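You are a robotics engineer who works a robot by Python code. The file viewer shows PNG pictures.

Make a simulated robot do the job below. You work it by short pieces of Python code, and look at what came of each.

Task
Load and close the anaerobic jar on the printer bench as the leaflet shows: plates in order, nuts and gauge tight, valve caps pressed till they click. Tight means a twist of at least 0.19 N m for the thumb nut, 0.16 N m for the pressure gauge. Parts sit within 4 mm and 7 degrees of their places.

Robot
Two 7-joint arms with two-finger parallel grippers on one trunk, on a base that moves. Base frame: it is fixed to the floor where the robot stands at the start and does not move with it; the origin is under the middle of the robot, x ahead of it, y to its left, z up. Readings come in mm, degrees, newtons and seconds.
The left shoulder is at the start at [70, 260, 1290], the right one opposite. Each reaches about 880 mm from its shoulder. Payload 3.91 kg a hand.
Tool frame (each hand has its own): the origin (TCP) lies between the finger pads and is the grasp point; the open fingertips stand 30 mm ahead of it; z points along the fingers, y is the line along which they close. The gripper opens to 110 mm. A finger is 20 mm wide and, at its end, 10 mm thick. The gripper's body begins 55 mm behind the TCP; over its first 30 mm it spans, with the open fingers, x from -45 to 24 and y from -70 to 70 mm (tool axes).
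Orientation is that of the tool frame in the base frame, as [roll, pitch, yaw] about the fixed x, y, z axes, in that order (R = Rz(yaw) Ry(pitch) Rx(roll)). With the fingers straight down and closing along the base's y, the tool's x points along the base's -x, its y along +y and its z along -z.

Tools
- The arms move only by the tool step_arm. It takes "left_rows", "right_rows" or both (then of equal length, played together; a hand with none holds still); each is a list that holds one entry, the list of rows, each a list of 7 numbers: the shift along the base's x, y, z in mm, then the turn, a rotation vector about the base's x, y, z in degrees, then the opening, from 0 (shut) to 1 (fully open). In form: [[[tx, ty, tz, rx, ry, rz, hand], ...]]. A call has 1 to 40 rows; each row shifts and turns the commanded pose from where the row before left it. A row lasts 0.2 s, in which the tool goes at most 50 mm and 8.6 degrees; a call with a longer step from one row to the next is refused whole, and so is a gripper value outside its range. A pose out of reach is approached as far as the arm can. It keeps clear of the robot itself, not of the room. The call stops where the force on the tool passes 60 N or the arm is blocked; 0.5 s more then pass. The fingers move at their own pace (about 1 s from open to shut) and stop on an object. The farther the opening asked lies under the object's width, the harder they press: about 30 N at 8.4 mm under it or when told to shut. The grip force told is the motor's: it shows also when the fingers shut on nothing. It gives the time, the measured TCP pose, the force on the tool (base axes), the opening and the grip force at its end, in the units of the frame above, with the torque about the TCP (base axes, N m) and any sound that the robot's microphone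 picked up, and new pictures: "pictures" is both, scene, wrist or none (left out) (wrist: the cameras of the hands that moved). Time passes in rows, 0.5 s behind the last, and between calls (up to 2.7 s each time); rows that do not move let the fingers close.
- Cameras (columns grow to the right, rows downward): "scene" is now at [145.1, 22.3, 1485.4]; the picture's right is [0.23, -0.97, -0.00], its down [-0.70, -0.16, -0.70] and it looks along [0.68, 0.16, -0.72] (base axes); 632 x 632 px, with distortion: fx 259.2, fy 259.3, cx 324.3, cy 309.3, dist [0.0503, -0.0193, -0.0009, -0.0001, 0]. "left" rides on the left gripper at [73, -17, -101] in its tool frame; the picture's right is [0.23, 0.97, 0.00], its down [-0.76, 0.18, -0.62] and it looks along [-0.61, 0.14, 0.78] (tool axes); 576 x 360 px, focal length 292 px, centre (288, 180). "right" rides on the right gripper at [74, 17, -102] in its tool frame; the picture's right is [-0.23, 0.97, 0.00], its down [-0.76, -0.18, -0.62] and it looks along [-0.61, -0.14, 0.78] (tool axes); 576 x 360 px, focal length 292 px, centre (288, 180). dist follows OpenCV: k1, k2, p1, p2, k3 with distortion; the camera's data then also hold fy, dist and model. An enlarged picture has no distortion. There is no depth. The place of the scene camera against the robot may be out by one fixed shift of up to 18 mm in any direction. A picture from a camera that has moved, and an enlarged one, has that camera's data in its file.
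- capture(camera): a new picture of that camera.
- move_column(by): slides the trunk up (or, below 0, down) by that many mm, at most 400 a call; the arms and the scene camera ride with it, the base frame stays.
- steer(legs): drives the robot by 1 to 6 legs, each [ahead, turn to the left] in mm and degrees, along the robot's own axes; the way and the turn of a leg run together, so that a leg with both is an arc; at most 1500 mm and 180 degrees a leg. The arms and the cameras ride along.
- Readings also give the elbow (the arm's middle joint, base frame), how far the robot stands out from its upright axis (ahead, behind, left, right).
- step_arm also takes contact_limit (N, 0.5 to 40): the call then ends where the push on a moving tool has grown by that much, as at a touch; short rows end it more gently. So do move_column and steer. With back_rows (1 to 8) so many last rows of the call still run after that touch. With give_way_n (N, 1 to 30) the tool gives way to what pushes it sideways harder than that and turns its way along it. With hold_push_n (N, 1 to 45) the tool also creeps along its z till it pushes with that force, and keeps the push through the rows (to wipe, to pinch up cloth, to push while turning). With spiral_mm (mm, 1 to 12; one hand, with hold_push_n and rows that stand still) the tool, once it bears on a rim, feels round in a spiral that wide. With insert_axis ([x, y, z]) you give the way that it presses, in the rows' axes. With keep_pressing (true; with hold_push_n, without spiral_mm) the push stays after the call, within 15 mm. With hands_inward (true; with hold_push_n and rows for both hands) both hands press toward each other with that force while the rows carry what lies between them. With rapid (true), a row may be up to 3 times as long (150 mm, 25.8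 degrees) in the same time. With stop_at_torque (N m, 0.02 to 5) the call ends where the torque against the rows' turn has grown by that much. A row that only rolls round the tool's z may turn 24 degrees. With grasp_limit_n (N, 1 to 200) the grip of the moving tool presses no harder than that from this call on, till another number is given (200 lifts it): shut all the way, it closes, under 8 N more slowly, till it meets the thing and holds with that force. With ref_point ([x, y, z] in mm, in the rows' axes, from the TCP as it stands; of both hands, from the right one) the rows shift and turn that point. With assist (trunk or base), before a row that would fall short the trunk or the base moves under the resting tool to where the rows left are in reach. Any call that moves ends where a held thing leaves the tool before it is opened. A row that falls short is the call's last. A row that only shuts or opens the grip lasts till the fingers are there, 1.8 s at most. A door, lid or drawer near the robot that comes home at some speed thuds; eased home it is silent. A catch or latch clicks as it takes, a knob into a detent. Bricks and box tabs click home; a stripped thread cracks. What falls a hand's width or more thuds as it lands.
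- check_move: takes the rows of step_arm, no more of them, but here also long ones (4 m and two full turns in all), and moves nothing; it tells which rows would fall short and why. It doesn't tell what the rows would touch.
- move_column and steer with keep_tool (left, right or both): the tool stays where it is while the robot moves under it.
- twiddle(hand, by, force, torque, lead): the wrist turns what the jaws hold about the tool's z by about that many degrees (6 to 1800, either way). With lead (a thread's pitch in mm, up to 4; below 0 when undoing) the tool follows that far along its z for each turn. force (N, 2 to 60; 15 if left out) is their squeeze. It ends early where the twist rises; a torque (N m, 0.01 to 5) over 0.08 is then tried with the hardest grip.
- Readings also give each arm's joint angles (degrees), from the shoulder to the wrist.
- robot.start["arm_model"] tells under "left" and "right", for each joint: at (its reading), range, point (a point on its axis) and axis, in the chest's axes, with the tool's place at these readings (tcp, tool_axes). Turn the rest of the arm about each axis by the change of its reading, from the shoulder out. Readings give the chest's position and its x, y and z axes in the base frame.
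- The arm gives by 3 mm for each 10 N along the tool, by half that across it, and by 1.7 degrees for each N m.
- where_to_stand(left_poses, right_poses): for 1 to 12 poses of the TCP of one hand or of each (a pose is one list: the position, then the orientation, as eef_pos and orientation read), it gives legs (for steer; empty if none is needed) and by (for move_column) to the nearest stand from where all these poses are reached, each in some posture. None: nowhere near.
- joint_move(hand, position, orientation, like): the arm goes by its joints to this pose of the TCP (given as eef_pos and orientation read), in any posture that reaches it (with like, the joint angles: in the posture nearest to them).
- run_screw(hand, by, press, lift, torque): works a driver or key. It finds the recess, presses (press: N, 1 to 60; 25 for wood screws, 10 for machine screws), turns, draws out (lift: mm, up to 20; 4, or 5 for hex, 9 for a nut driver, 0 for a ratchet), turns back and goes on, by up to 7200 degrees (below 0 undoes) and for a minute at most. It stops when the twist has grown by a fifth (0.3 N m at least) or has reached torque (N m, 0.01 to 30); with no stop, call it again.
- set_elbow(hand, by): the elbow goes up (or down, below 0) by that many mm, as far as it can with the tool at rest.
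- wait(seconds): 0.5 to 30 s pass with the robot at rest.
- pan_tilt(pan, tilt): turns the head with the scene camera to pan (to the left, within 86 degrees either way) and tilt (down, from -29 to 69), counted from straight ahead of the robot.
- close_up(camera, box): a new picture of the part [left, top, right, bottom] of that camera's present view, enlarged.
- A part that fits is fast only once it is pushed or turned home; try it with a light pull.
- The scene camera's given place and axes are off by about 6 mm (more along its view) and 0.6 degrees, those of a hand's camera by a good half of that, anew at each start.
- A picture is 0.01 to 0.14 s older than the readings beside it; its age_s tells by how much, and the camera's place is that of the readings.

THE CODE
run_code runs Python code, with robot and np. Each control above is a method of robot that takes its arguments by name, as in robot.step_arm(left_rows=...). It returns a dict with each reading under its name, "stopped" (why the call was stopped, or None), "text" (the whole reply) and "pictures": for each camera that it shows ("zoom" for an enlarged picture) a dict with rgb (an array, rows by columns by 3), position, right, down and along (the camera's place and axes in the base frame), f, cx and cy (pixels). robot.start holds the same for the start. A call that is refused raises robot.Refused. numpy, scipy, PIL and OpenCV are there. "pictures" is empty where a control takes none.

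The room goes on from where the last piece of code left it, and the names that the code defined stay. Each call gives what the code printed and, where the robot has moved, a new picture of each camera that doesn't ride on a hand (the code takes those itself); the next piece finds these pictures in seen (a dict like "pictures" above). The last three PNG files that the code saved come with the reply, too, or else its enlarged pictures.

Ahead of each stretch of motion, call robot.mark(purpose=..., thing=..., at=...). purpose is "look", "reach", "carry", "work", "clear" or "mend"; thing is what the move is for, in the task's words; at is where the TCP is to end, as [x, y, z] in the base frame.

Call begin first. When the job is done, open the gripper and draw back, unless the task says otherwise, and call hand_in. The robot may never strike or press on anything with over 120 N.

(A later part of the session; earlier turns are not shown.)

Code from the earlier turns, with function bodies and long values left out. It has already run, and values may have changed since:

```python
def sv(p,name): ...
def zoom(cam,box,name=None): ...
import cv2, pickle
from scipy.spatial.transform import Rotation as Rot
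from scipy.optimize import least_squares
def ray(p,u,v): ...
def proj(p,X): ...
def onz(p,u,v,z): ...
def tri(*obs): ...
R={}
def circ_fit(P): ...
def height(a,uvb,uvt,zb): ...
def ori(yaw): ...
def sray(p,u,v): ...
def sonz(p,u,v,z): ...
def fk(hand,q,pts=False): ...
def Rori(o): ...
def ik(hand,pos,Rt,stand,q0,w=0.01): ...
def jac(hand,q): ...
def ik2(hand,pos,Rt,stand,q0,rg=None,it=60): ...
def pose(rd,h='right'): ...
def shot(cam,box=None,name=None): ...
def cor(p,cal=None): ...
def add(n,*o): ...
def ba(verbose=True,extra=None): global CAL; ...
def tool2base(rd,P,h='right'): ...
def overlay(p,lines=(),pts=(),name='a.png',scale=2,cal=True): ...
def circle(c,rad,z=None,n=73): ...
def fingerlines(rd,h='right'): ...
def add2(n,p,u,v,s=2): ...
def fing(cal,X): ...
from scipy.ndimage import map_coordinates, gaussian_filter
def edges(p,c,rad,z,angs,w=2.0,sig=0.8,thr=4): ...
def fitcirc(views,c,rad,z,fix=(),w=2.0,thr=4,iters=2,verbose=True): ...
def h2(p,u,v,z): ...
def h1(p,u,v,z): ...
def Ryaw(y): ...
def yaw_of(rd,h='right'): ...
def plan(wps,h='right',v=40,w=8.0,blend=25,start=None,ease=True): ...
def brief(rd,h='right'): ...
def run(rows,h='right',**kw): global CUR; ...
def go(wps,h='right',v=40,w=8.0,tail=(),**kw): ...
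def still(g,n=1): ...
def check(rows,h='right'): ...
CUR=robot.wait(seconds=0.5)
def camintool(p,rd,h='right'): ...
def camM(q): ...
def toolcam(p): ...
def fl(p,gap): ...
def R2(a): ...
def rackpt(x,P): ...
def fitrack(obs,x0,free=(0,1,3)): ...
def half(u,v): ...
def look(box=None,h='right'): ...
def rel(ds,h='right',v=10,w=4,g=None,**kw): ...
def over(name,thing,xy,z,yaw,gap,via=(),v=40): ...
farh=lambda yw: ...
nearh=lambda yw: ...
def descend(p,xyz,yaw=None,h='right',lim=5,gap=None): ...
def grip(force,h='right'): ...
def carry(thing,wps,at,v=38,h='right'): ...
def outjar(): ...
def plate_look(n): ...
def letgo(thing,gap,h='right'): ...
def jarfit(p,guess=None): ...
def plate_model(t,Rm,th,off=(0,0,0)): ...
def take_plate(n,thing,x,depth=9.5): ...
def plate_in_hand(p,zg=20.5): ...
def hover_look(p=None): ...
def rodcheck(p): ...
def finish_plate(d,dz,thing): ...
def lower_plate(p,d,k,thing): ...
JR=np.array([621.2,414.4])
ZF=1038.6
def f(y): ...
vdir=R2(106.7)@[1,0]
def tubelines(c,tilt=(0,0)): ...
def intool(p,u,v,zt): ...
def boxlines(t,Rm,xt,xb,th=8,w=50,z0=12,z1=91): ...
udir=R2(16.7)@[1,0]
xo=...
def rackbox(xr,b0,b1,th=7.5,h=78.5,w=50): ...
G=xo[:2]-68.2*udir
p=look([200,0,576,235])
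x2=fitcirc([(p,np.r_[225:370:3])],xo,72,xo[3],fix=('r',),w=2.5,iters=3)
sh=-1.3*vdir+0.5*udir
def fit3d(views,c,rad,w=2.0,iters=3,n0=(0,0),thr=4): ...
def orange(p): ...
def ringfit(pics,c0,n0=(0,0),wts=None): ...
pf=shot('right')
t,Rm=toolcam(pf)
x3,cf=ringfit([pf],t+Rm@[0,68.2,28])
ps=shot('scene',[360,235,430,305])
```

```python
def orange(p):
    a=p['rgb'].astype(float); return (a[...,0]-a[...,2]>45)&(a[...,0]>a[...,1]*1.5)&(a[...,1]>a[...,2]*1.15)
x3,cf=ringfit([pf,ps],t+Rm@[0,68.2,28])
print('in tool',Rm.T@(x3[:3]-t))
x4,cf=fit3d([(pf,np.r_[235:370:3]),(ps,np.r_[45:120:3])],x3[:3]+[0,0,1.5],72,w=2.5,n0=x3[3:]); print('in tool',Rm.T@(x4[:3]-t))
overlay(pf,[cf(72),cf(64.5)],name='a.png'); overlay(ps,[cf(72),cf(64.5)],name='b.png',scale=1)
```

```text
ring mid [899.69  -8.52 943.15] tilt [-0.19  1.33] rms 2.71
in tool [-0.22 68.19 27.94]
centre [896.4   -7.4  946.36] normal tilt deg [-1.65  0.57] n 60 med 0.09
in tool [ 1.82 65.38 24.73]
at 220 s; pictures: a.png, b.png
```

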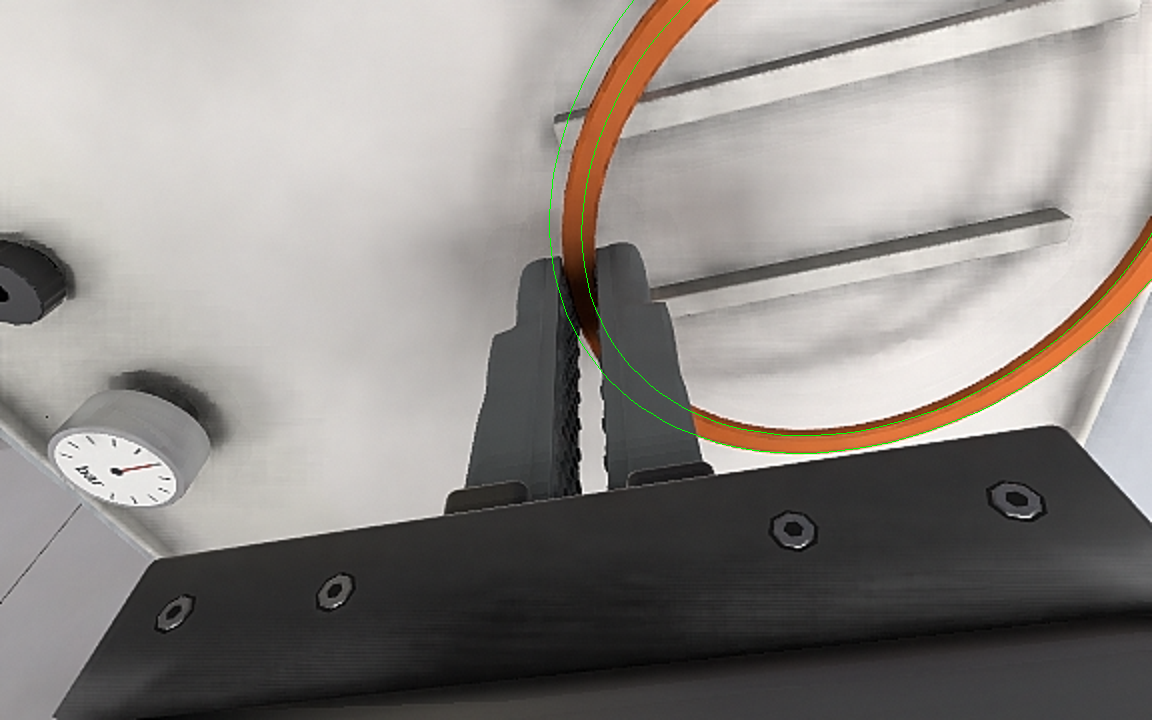

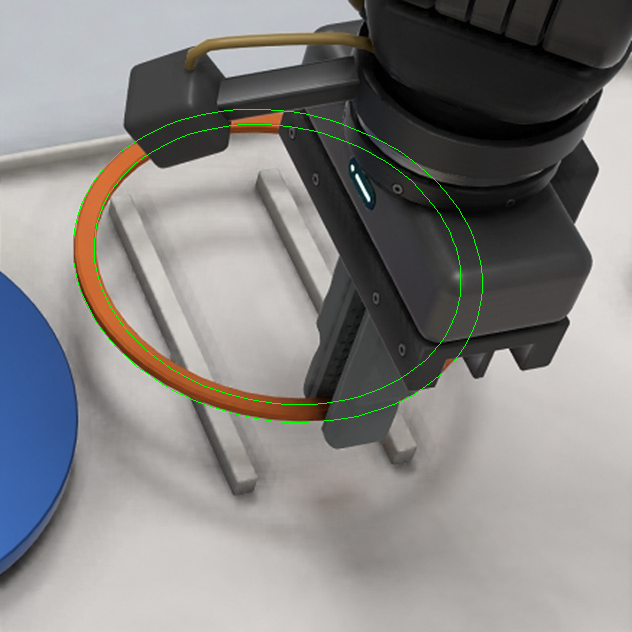

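```python
RING=np.array([-0.2,68.2,27.9]); G=JR-68.2*udir
if carry('sealing ring',[(t+[-15,15,45],None,None),([690,200,1115],None,None),([590,350,1130],None,None),([*G,1122],466.7,None),([*G,1108],466.7,None)],[*G,1071],v=30):
    pf=look(); t,Rm=toolcam(pf); ps=shot('scene',[186,268,282,364])
    xj=fitcirc([(pf,np.r_[0:360:2])],JR,91.7,ZF,fix=('r',),w=3,iters=3)
    xs=fitcirc([(ps,np.r_[-100:110:3])],JR,91.7,xj[3],fix=('r','z'),w=3,iters=3)
    ps2=dict(ps); ps2['position']=ps['position']+np.r_[xj[:2]-xs[:2],0]
    x3,cf=ringfit([pf,ps2],t+Rm@RING); print('in tool',Rm.T@(x3[:3]-t),'shift',xj[:2]-x3[:2])
    overlay(pf,[cf(72,1),cf(64.5,1),circle(xj,91.7,xj[3])],name='a.png'); overlay(ps2,[cf(72,1),cf(64.5,1),circle(xj,91.7,xj[3])],name='b.png')
```

```text
t=224.8 right: pos [553.4, 392.0, 1105.8] ori [-179.9, 0.2, 106.7] F [0.3, -0.7, -0.2] T [-0.01, -0.02, 0.0] gap 7.2 gf 29.6 q [100.5, -8.8, -110.5, 94.8, -67.2, 8.7, -64.0] stopped: None
   > right joints allow a turn about the tool's z of: [240.0, -120.0]
   > stops so far: 1, the hardest at 65 N
toolcam [ 553.62  393.09 1106.78] [179.98   0.17 106.57] gap 7.2
circle [ 621.12  414.26   91.7  1038.9 ] n [85] med 0.13
circle [ 620.95  413.94   91.7  1038.9 ] n [39] med 0.1
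ring mid [ 618.42  412.63 1080.06] tilt [0.25 1.11] rms 2.72
in tool [ 0.34 67.68 26.75] shift [2.7  1.63]
at 225 s; pictures: scene, a.png, b.png
```

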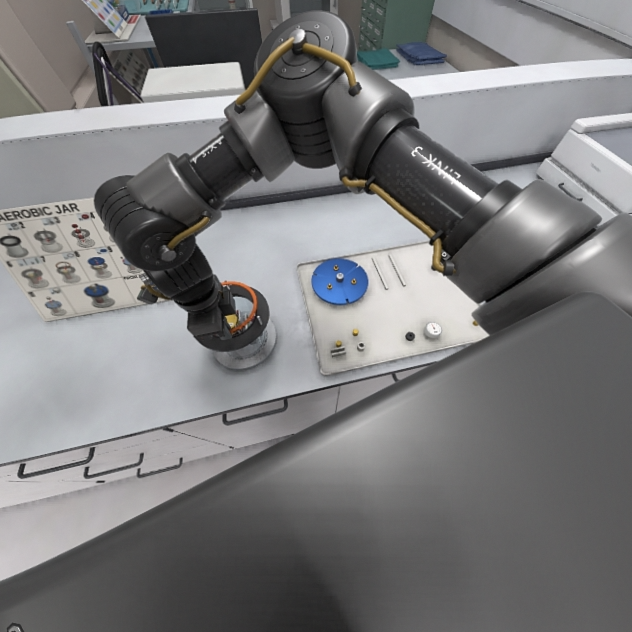

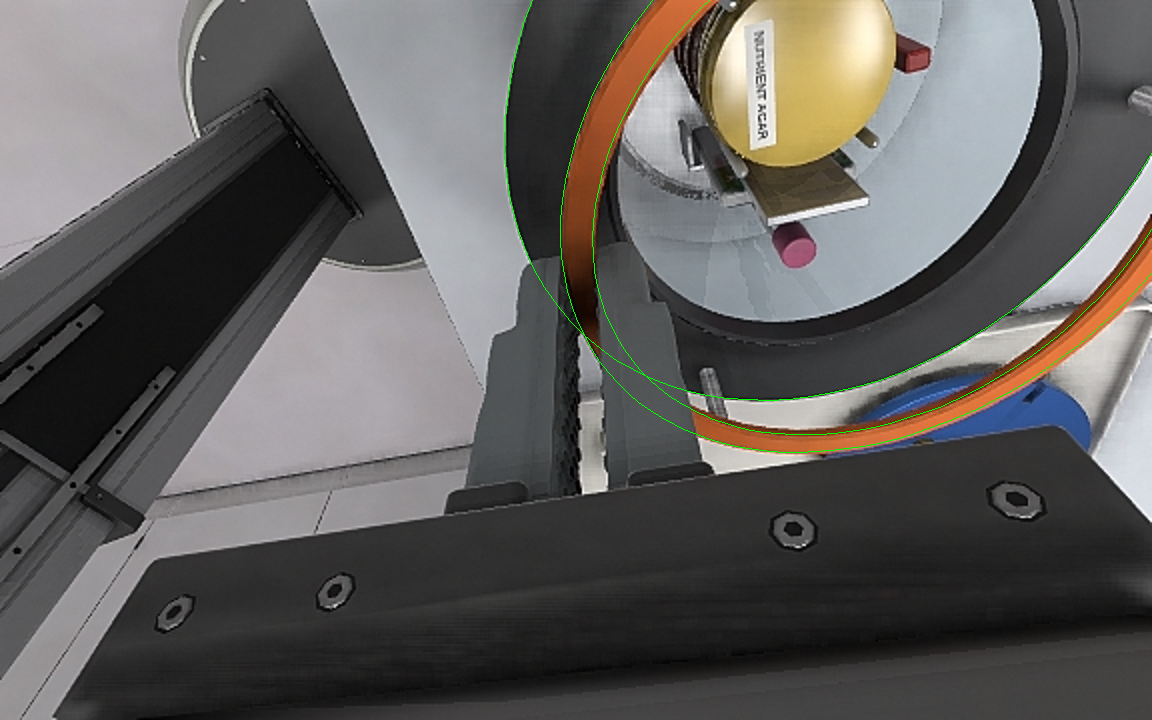

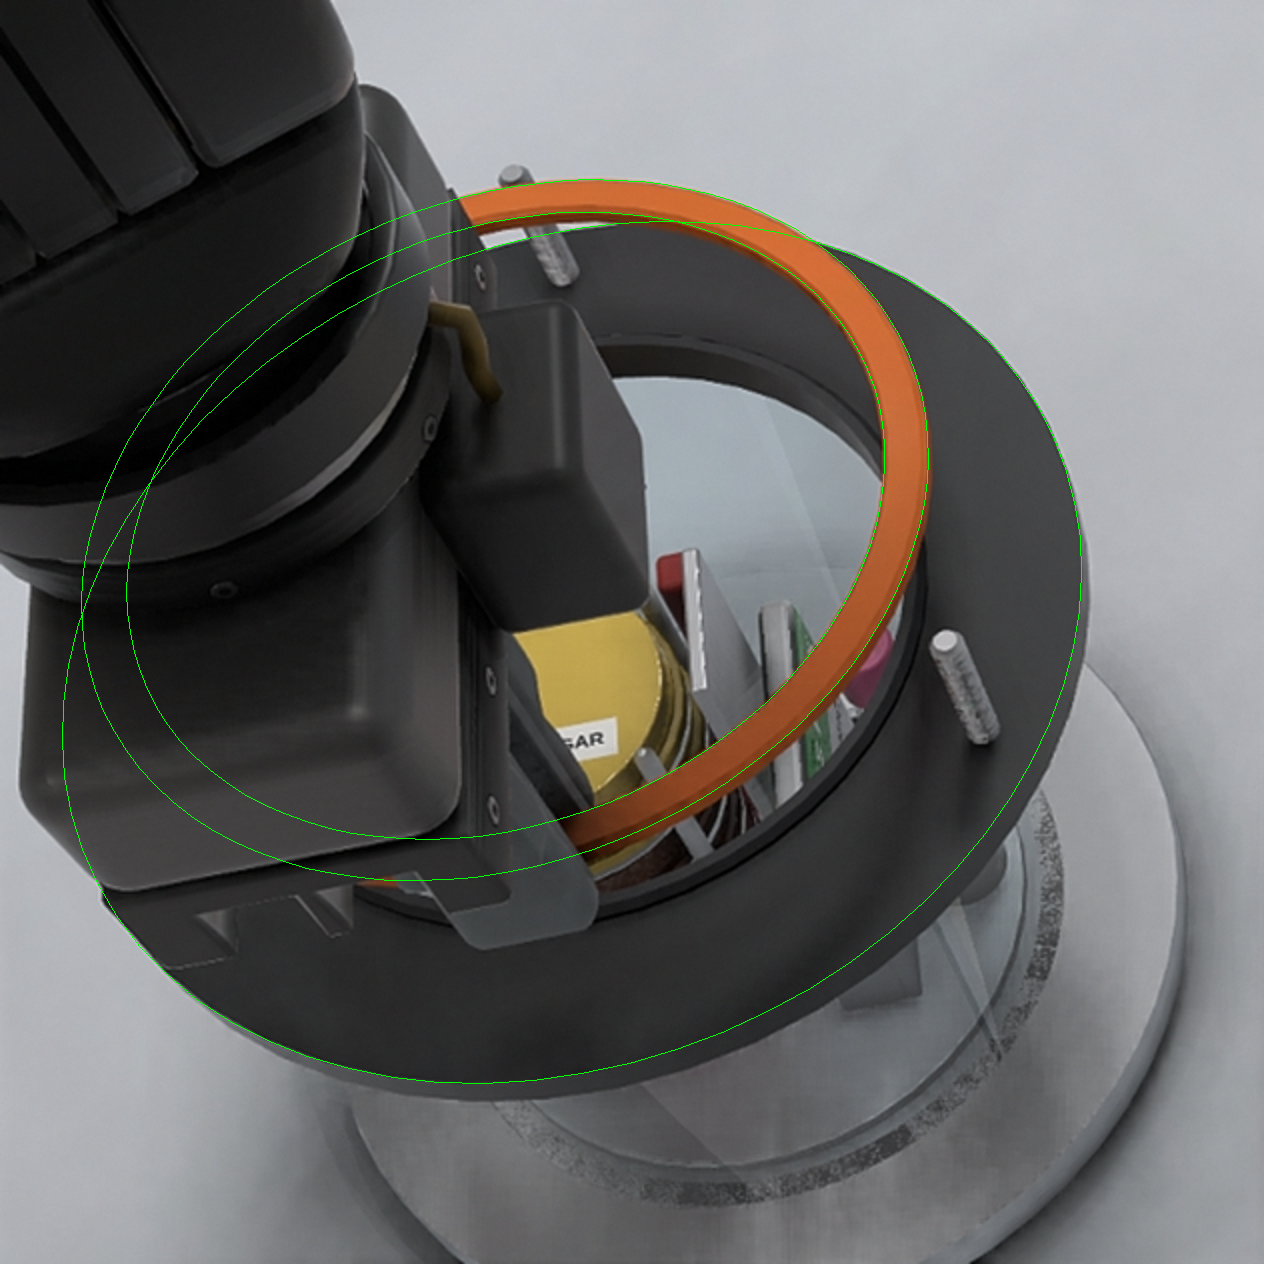

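```python
RING=np.array([0.2,67.9,27.3])
Rn=Rot.from_rotvec(np.radians([0.9,-0.1,0])).as_matrix()@Rm
tg=np.r_[xj[:2],xj[3]+11]-Rn@RING
run(plan([(np.r_[tg[:2],t[2]-6],Rn,None),(tg,Rn,None)],v=7,start=(t,Rm)),contact_limit=3)
pf=look(); t,Rm=toolcam(pf); ps=shot('scene',[186,272,282,368])
xj=fitcirc([(pf,np.r_[0:360:2])],JR,91.7,ZF,fix=('r',),w=3,iters=3)
xs=fitcirc([(ps,np.r_[-100:110:3])],JR,91.7,xj[3],fix=('r','z'),w=3,iters=3)
ps2=dict(ps); ps2['position']=ps['position']+np.r_[xj[:2]-xs[:2],0]
x3,cf=ringfit([pf,ps2],t+Rm@RING); print('in tool',Rm.T@(x3[:3]-t),'shift',xj[:2]-x3[:2],xj[:2]-(t+Rm@RING)[:2])
overlay(pf,[cf(72,1),cf(64.5,1),circle(xj,91.7,xj[3])],name='a.png'); overlay(ps2,[cf(72,1),cf(64.5,1),circle(xj,91.7,xj[3])],name='b.png',scale=1)
```

```text
t=226.6 right: pos [556.6, 395.8, 1075.7] ori [-179.9, -0.3, 106.6] F [-0.4, -0.4, -0.4] T [-0.02, -0.03, -0.01] gap 7.2 gf 29.9 q [97.4, -9.2, -112.8, 92.5, -65.5, 6.1, -65.9] stopped: None
   > right joints allow a turn about the tool's z of: [240.0, -120.0]
   > stops so far: 1, the hardest at 65 N
toolcam [ 558.22  395.47 1078.5 ] [179.71  -0.21 106.52] gap 7.2
circle [ 622.46  413.82   91.7  1039.25] n [70] med 0.14
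circle [ 620.38  414.27   91.7  1039.25] n [46] med 0.14
ring mid [ 623.57  415.08 1051.89] tilt [0.14 1.21] rms 2.8
in tool [ 0.11 68.09 26.97] shift [-1.11 -1.26] [-0.91 -1.29]
at 227 s; pictures: scene, a.png, b.png
```

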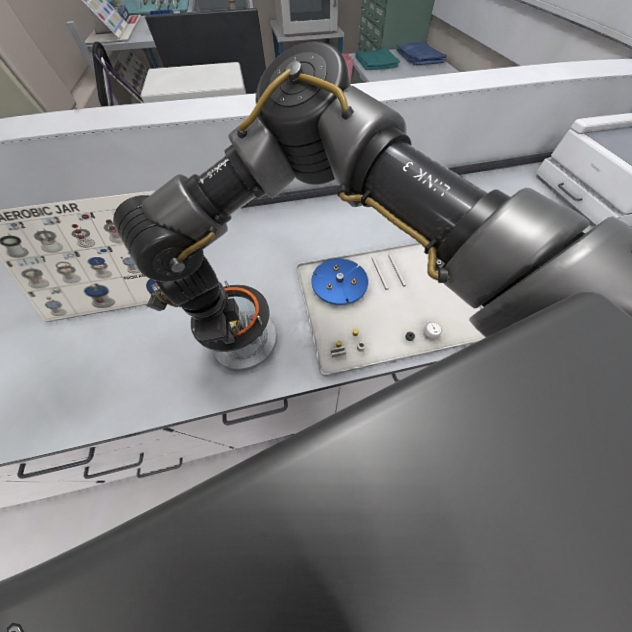

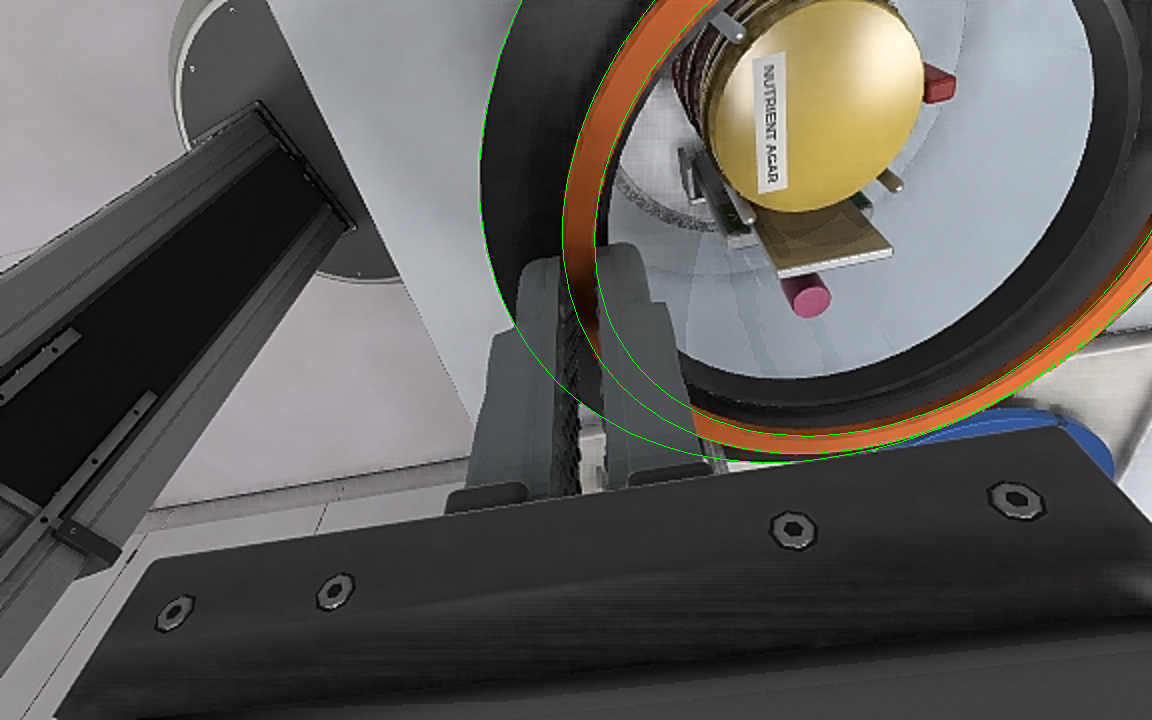

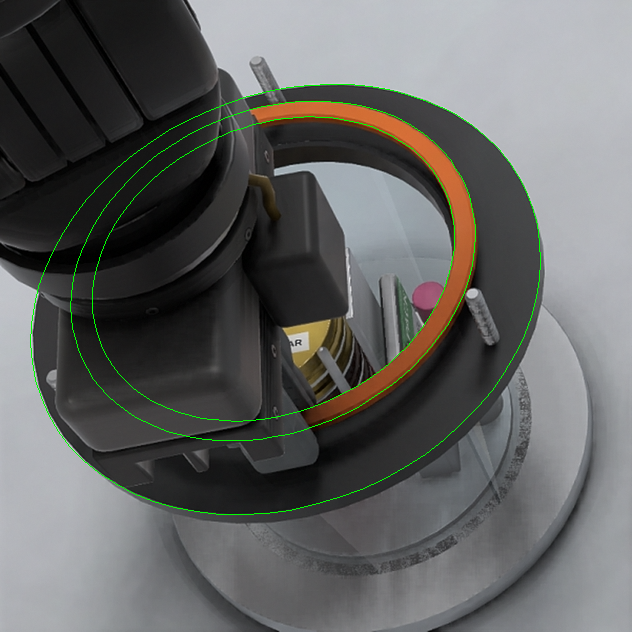

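```python
rel([(-1.0,-1.25,-1.5),(-1.0,-1.25,-10)],v=1.5,contact_limit=2.5)
pf=look(); t,Rm=toolcam(pf); ps=shot('scene',[186,272,282,368])
xj=fitcirc([(pf,np.r_[0:250:2])],JR,91.7,ZF,fix=('r',),w=3,iters=3)
print('ring - jar',t+Rm@RING-xj[[0,1,3]])
pz=shot('right',[300,60,576,235],'a.png'); sv(ps,'b.png')
```

```text
t=228.4 right: pos [555.5, 396.2, 1073.1] ori [-179.9, -0.3, 106.7] F [-0.9, 0.0, -0.2] T [0.0, 0.0, 0.02] gap 7.2 gf 30.2 q [96.9, -9.3, -113.1, 92.2, -65.3, 5.7, -66.0] stopped: stopped in row 6 (right hand): the force on the tool changed by as much as was asked; the commanded pose now lies on the row's line, as far along as the tool got
   > right joints allow a turn about the tool's z of: [240.0, -120.0]
   > stops so far: 1, the hardest at 65 N
   > stopped in row 6 (right hand): the force on the tool changed by as much as was asked; the commanded pose now lies on the row's line, as far along as the tool got
toolcam [ 558.39  395.91 1073.6 ] [179.76  -0.31 106.6 ] gap 7.2
circle [ 622.7   414.28   91.7  1038.94] n [31] med 0.08
ring - jar [0.77 1.39 7.64]
at 228 s; pictures: scene, a.png, b.png
```

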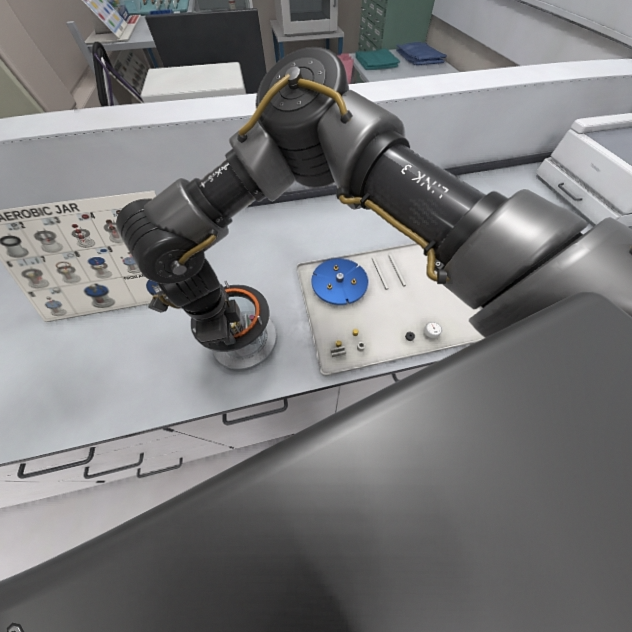

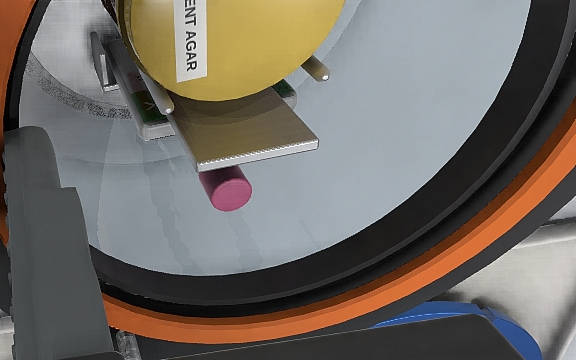

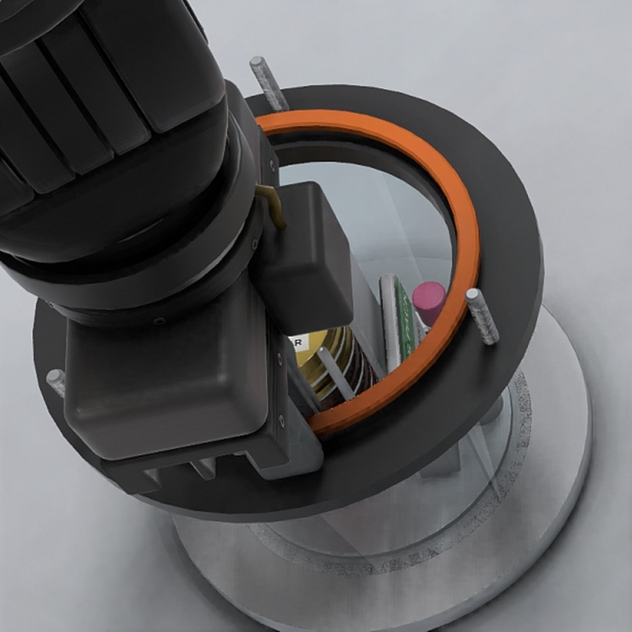

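```python
def multicirc(views,x0,w=1.2,iters=3,thr=3,fixz=False):
    """views: (pic, radius, dz, angles); shared centre and height"""
    x=np.array(x0,float)
    for it in range(iters):
        E=[(cor(p),r_,dz,edges(p,x,r_,x[2]+dz,an,w,thr=thr)) for p,r_,dz,an in views]
        def f(y):
            z=x0[2] if fixz else y[2]
            return np.array([np.linalg.norm(onz(q,u,v,z+dz)[:2]-y[:2])-r_ for q,r_,dz,e in E for u,v in e]+[(y[2]-x0[2])*0.05])
        s=least_squares(f,x,loss='cauchy',f_scale=0.25); x=s.x
    print('multi',x,[len(e[3]) for e in E],'med',round(float(np.median(np.abs(s.fun))),2)); return x
pa=shot('right',[230,0,480,156]); pb_=shot('right',[330,60,576,214])
# depth of the bore's lower edge, from the open view
pp=R['j3']; xx=fitcirc([(pp,np.r_[50:125:2,145:215:2,262:345:2])],JR,91.7,ZF,fix=('r',),w=3)
lo=fitcirc([(pp,np.r_[100:290:3])],xx,60,xx[3]-7,fix=('x','y'),w=3); print(lo[3]-xx[3])
xj=multicirc([(pa,91.7,0,np.r_[150:225:2]),(pb_,lo[2],lo[3]-xx[3],np.r_[245:400:3])],[622.5,414.2,1038.9],w=2)
print('ring - jar',t+Rm@RING-xj)
xs=multicirc([(ps,91.7,0,np.r_[-100:60:3,170:215:3]),(ps,lo[2],lo[3]-xx[3],np.r_[-50:25:3])],[620.5,414.2,1038.9],w=2,fixz=True)
xrg=multicirc([(ps,72,1.3,np.r_[-80:20:3]),(ps,64.5,1.3,np.r_[200:265:3])],[621,415,1046.5],w=2,fixz=True); print('scene: ring - jar',xrg-xs)
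overlay(pb_,[circle(xj,lo[2],xj[2]+lo[3]-xx[3]),circle(xj,60,xj[2]+3),circle(xj,62.8,xj[2]+3),circle(t+Rm@RING,64.5),circle(t+Rm@RING,72)],name='a.png')
```

```text
circle [ 621.04  413.34   91.7  1038.18] n [74] med 0.07
circle [ 621.04  413.34   59.86 1030.23] n [49] med 0.07
-7.95713508195945
multi [ 622.9   414.59 1039.41] [23, 47] med 0.05
ring - jar [0.56 1.09 7.18]
multi [ 620.83  414.55 1038.9 ] [61, 24] med 0.12
multi [ 621.77  416.01 1046.5 ] [34, 21] med 0.2
scene: ring - jar [0.93 1.46 7.6 ]
at 228 s; pictures: a.png
```

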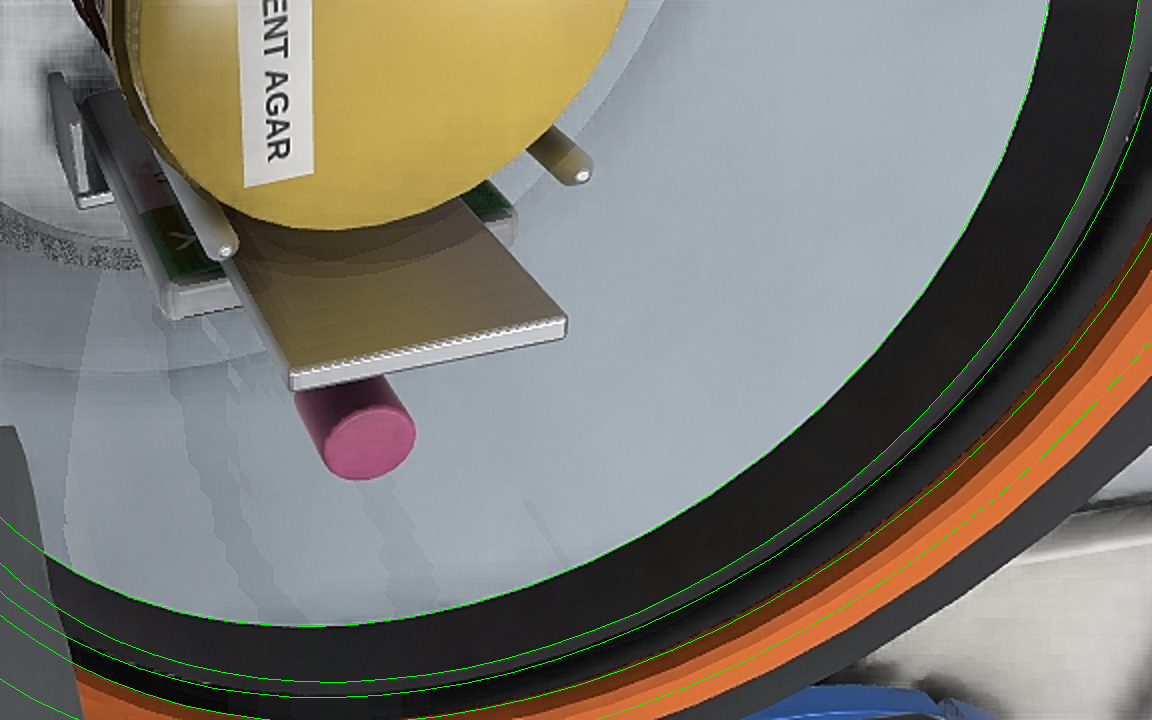

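```python
run([[-0.7,-1.3,-0.5,0,0,0,0],[0,0,0,0,0,0,0]])
pa=shot('right',[230,0,480,156]); pb_=shot('right',[330,60,576,214]); t,Rm=toolcam(pa)
xj=multicirc([(pa,91.7,0,np.r_[150:225:2]),(pb_,59.86,-7.96,np.r_[245:400:3])],[622.5,414.2,1038.9],w=2); e=t+Rm@RING-xj; print('ring - jar',e)
if np.linalg.norm(e[:2])<1.1:
    letgo('sealing ring',16)
    shot('right',[200,0,576,235],'a.png'); shot('scene',[186,272,282,368],'b.png')
```

```text
t=229.1 right: pos [554.6, 394.2, 1073.5] ori [180.0, -0.3, 106.7] F [0.0, 0.2, 0.0] T [0.01, -0.01, -0.01] gap 7.2 gf 29.6 q [96.9, -9.1, -113.1, 92.8, -65.3, 5.4, -65.7] stopped: None
   > right joints allow a turn about the tool's z of: [240.0, -120.0]
   > stops so far: 1, the hardest at 65 N
multi [ 621.33  413.67 1037.87] [22, 46] med 0.05
ring - jar [-0.23 -0.46  7.27]
t=229.7 right: pos [554.6, 394.3, 1073.6] ori [179.9, -0.7, 106.8] F [-0.2, -0.5, 0.4] T [0.0, -0.01, 0.0] gap 16.3 gf 0.1 q [96.8, -9.0, -113.0, 92.9, -65.2, 5.2, -65.7] stopped: None
   > right joints allow a turn about the tool's z of: [240.0, -120.0]
   > stops so far: 1, the hardest at 65 N
at 230 s; pictures: scene, a.png, b.png
```

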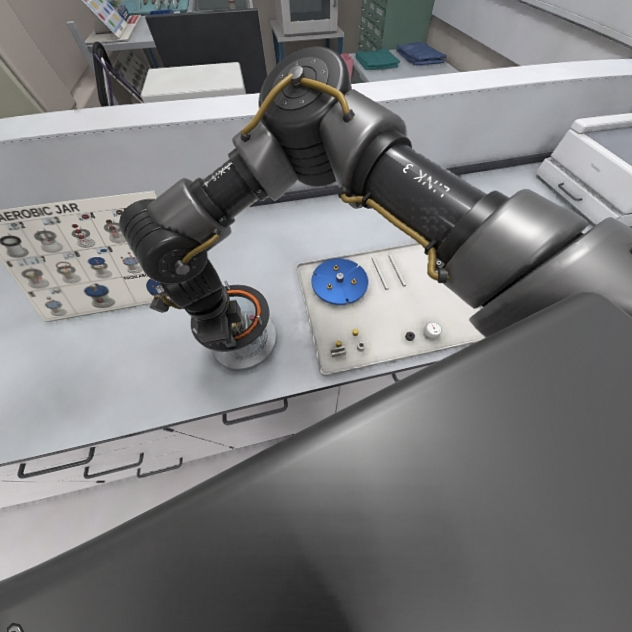

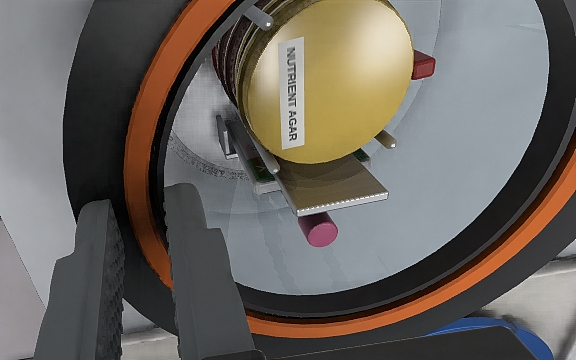

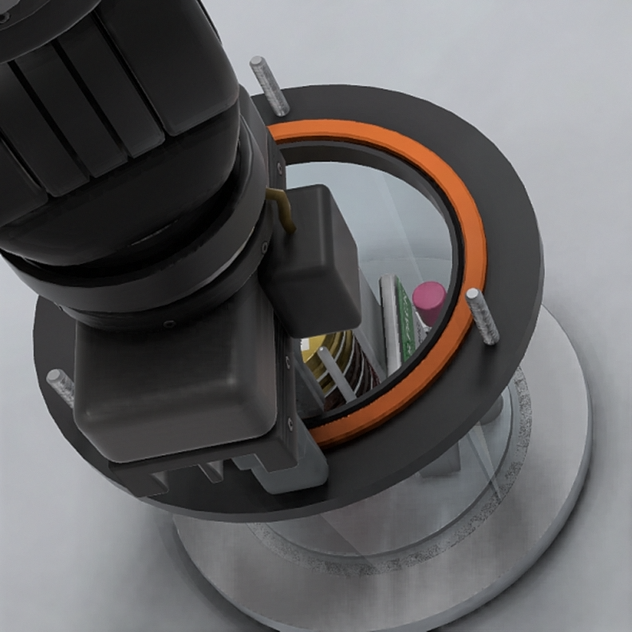

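```python
xl=fitcirc([(R['c'],np.r_[-60:30:3,60:110:3])],[842,150],91.7,916,fix=('r',),w=4,iters=3)
LC=xl[:2]; t=toolcam(shot('right'))[0]
ok=over('lid','lid',LC,1015,497,36,via=[(t+[0,0,18],None,16),(t+[0,0,48],None,20),([660,330,1125],478,36),([825,170,1060],497,36)],v=32)
if ok:
    pf=look(); R['lid']=pf; sv(pf,'a.png')
    R['lidz']=shot('right',[220,30,380,130],'c.png')
    ps=shot('scene',[186,278,282,374]); xs=fitcirc([(ps,np.r_[-100:130:3])],JR,91.7,ZF,fix=('r','z'),w=3,iters=3)
    x3,cf=ringfit([ps],np.r_[xs[:2],ZF+2.5])
    overlay(ps,[circle(xs,72,ZF+4),circle(xs,64.5,ZF+4)],name='b.png')
```

```text
circle [841.95 150.18  91.7  921.5 ] n [37] med 0.14
t=233.3 right: pos [842.0, 148.8, 1014.5] ori [179.9, 0.0, 137.0] F [0.0, 0.8, 1.4] T [0.01, -0.01, -0.03] gap 36.4 gf 0.1 q [94.8, 29.2, -129.3, 82.5, -53.7, 8.7, -143.3] stopped: None
   > right joints allow a turn about the tool's z of: [330.0, -30.0]
   > stops so far: 1, the hardest at 65 N
toolcam [ 842.58  149.05 1013.95] [179.77   0.04 137.03] gap 36.4
circle [ 620.58  414.22   91.7  1038.6 ] n [70] med 0.09
ring mid [ 620.78  414.19 1040.98] tilt [-0.3  -0.09] rms 2.51
at 233 s; pictures: scene, a.png, c.png, b.png
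```

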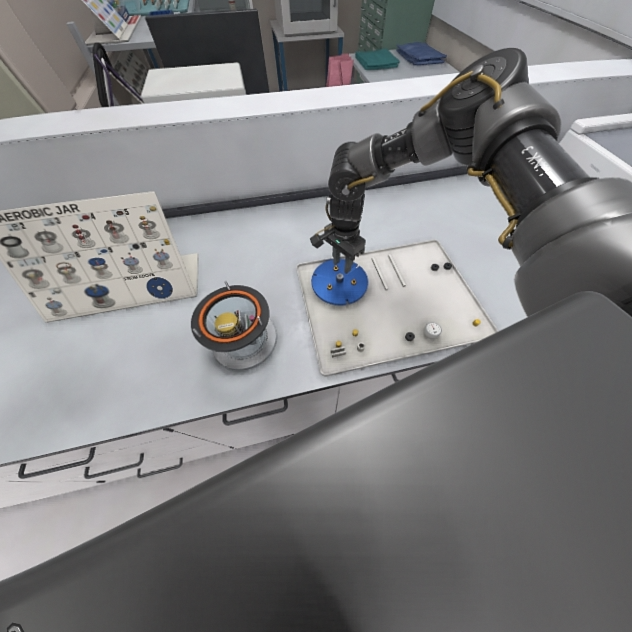

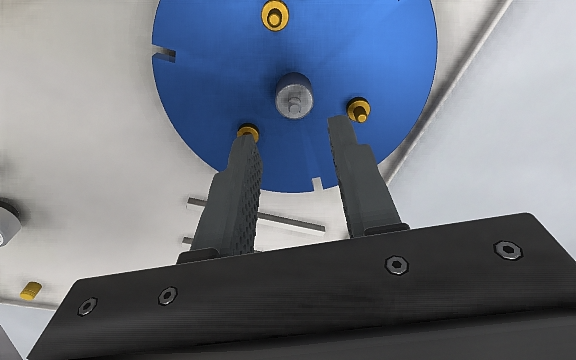

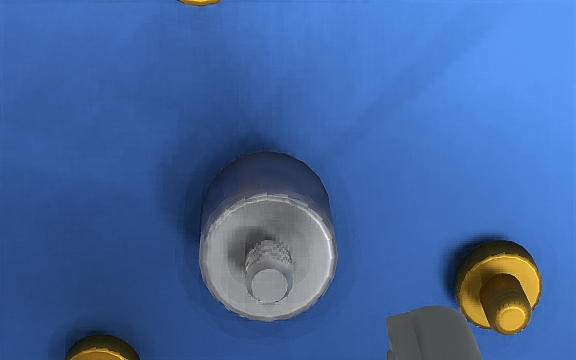

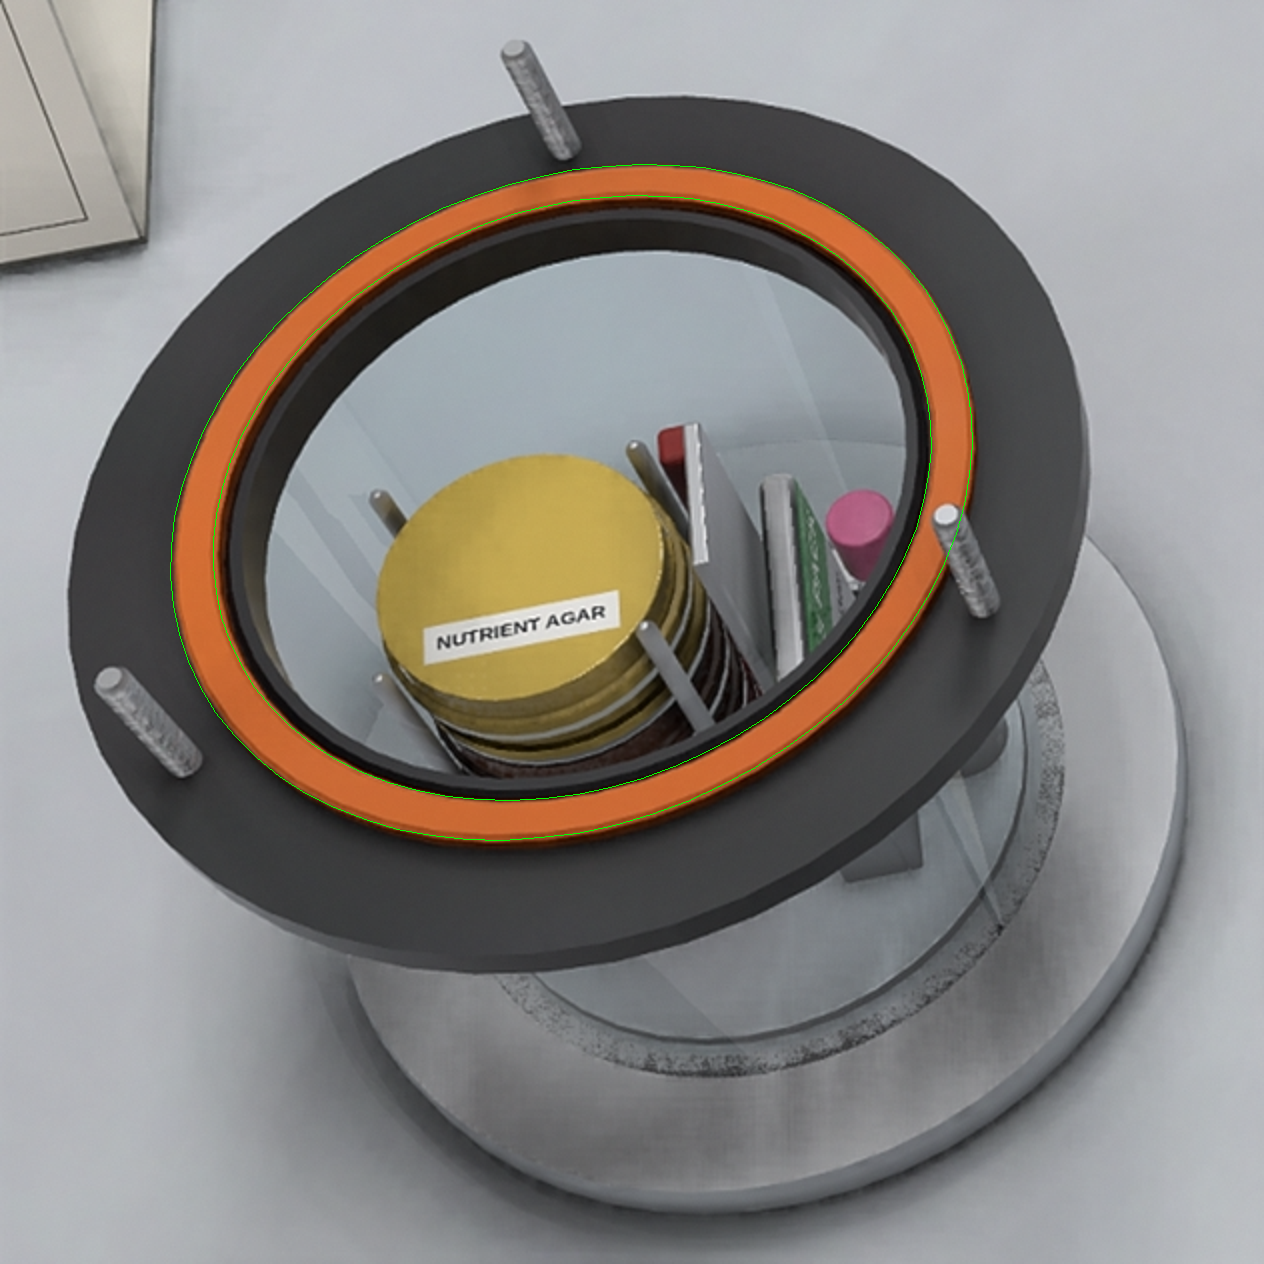

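```python
pl=shot('right',[130,0,450,200]); sl=shot('scene',[308,250,372,314])
xl=fitcirc([(pl,np.r_[170:400:3]),(R['c'],np.r_[-60:30:3,60:110:3])],[842,150],91.7,920,w=4,iters=3)
xl=fitcirc([(pl,np.r_[170:420:3])],xl,xl[2],xl[3],fix=('r',),w=1.5,iters=2)
pz=R['lidz']
def height_on_axis(p,u,v,c):
    o,d=ray(cor(p),u,v); s=((np.array(c[:2])-o[:2])@d[:2])/(d[:2]@d[:2]); X=o+s*d; return X
print('stud top',height_on_axis(pz,269,285,xl),'boss top',height_on_axis(pz,268,257,xl))
bt=height_on_axis(pz,268,257,xl)[2]
xb=fitcirc([(pz,np.r_[0:360:5])],xl,11.5,bt,fix=('z',),w=2)
print('valve',tri((cor(pz),513,318),(cor(R['c']),216,176)),tri((cor(pz),513,318),(cor(R['c']),269,288)))
overlay(pl,[circle(xl,xl[2],xl[3])],name='a.png'); overlay(sl,[circle(xl,xl[2],xl[3]),circle(xl,xl[2],xl[3]-10)],name='b.png',scale=1)
shot('right',[140,30,204,70],'c.png')
```

```text
circle [842.02 151.88  92.98 919.12] n [61, 31] med 0.12
circle [841.98 152.04  92.98 919.29] n [68] med 0.08
stud top [842.23 152.23 950.53] boss top [842.23 152.23 939.25]
circle [841.93 151.84  11.42 939.25] n [70] med 0.22
valve (array([882.33, 143.37, 876.58]), [33.1, 33.1]) (array([886.94, 166.36, 935.86]), [0.4, 0.4])
at 233 s; pictures: a.png, b.png, c.png
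```

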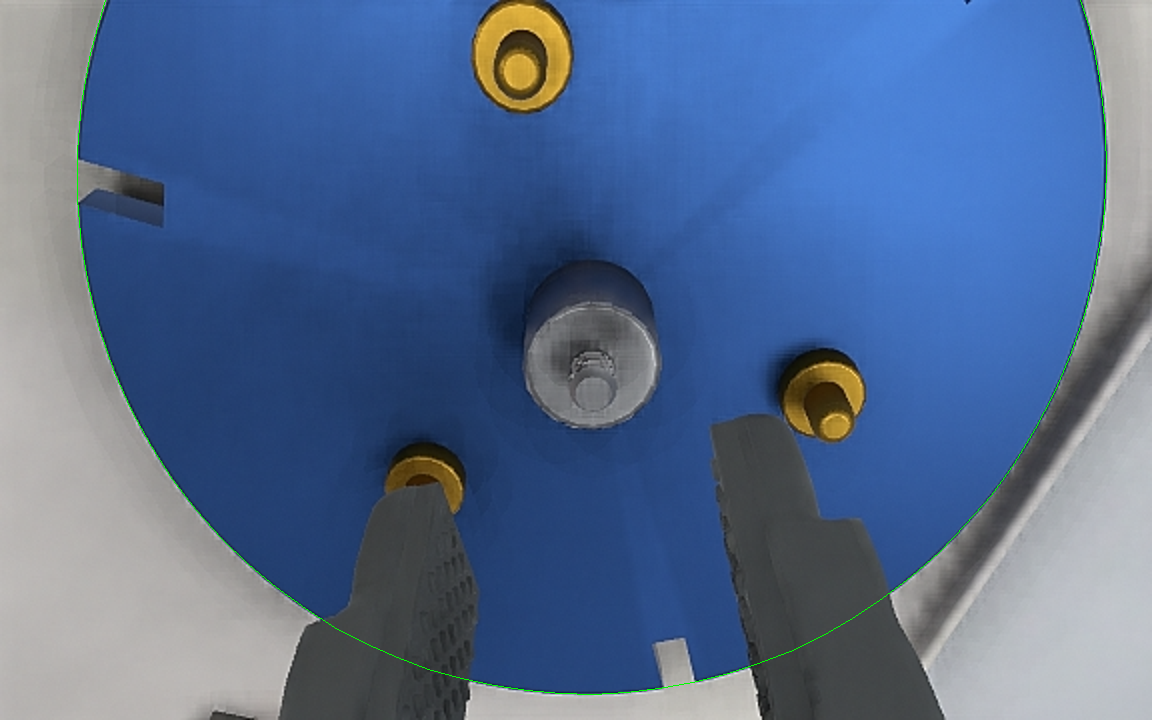

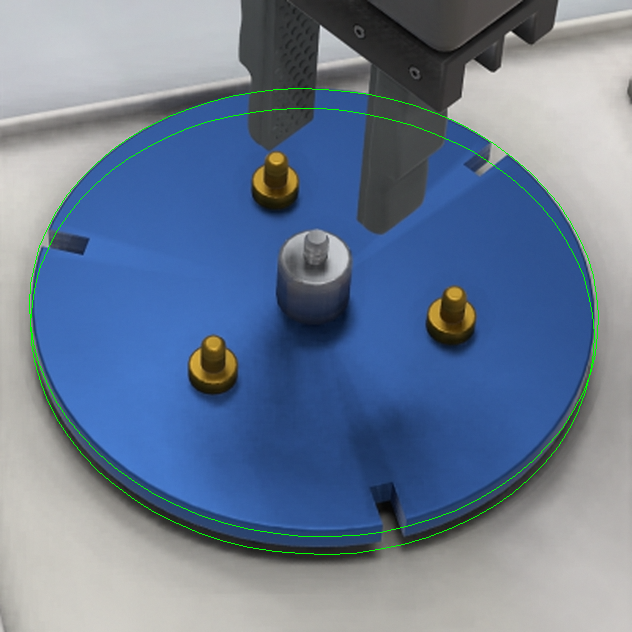

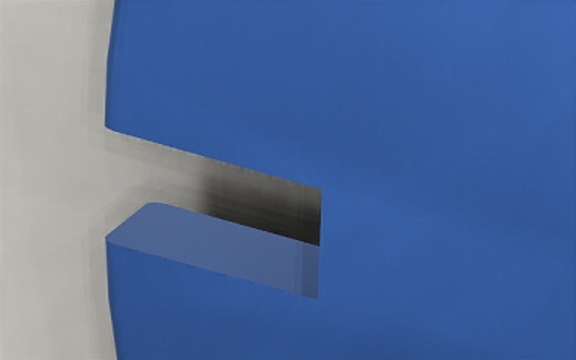

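```python
a,b=cor(pl),cor(sl)
for uv1,uv2 in [((163,183),(372,486)),((163,227),(392,483)),((653,642),(473,170)),((684,638),(465,162))]: print(tri((a,*half(*uv1)),(b,*uv2)))
print('stud',tri((a,*half(594,395)),(b,317,237)))
for zz in(919.3,921.4):
    xl=fitcirc([(pl,np.r_[170:420:3])],xl,92.5,zz,fix=('z',),w=1.5,iters=2)
    P=[h2(pl,u,v,zz)[:2]-xl[:2] for u,v in[(163,183),(163,227),(653,642),(684,638)]]
    print([(round(np.linalg.norm(m),1),round(np.degrees(np.arctan2(m[1],m[0])),2)) for m in[(P[0]+P[1])/2,(P[2]+P[3])/2]],np.linalg.norm(P[0]-P[1]),np.linalg.norm(P[2]-P[3]))
    print(height_on_axis(pz,269,285,xl),height_on_axis(pz,268,257,xl))
xs=fitcirc([(sl,np.r_[-30:-5:3,60:130:3])],xl,92,921,fix=('z',),w=2)
```

```text
(array([766.87, 131.85, 922.15]), [0.7, 0.7])
(array([769.18, 125.11, 921.55]), [0.1, 0.1])
(array([894.28, 101.07, 926.75]), [0.4, 0.4])
(array([901.83, 103.29, 922.16]), [0.4, 0.4])
stud (array([842.27, 152.32, 950.73]), [0.2, 0.2])
circle [841.98 152.05  92.98 919.3 ] n [68] med 0.08
[(np.float64(78.3), np.float64(-161.91)), (np.float64(78.6), np.float64(-42.0))] 7.6382894441414235 7.277910110079359
[842.23 152.23 950.53] [842.23 152.23 939.26]
circle [841.5  152.7   91.97 921.4 ] n [68] med 0.08
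[(np.float64(77.5), np.float64(-161.91)), (np.float64(77.7), np.float64(-42.0))] 7.5554346907922465 7.198964496473346
[841.75 152.88 952.29] [841.75 152.89 941.14]
circle [842.58 152.86  91.27 921.  ] n [26] med 0.14
at 233 s; pictures: none, as the robot has not moved
```

```python
LC=np.array([841.5,152.8])
robot.mark(purpose='reach',thing='lid',at=[LC[0],LC[1],955])
descend(R['lid'],[LC[0],LC[1],955.5],498.0)
pl=look([110,0,530,262]); t,Rm=toolcam(pl)
xl=fitcirc([(pl,np.r_[170:280:3,345:420:3])],LC,91.8,921.7,fix=('r',),w=3,iters=3)
print('lid in tool',Rm.T@(xl[[0,1,3]]-t)); overlay(pl,fl(pl,CUR['right_finger_gap'])+[circle(xl,91.8,xl[3])],name='a.png')
```

```text
t=236.2 right: pos [839.3, 154.5, 953.9] ori [179.9, -0.1, 138.1] F [-0.5, 0.1, 0.5] T [0.0, -0.02, 0.01] gap 36.4 gf 0.0 q [87.7, 26.2, -130.3, 75.4, -49.2, 7.5, -146.1] stopped: None
   > right joints allow a turn about the tool's z of: [340.0, -30.0]
   > stops so far: 1, the hardest at 65 N
toolcam [842.32 151.69 956.21] [179.96  -0.03 138.1 ] gap 36.4
circle [843.08 151.04  91.8  922.61] n [41] med 0.1
lid in tool [-1.02 -0.   33.6 ]
at 236 s; pictures: scene, a.png
```

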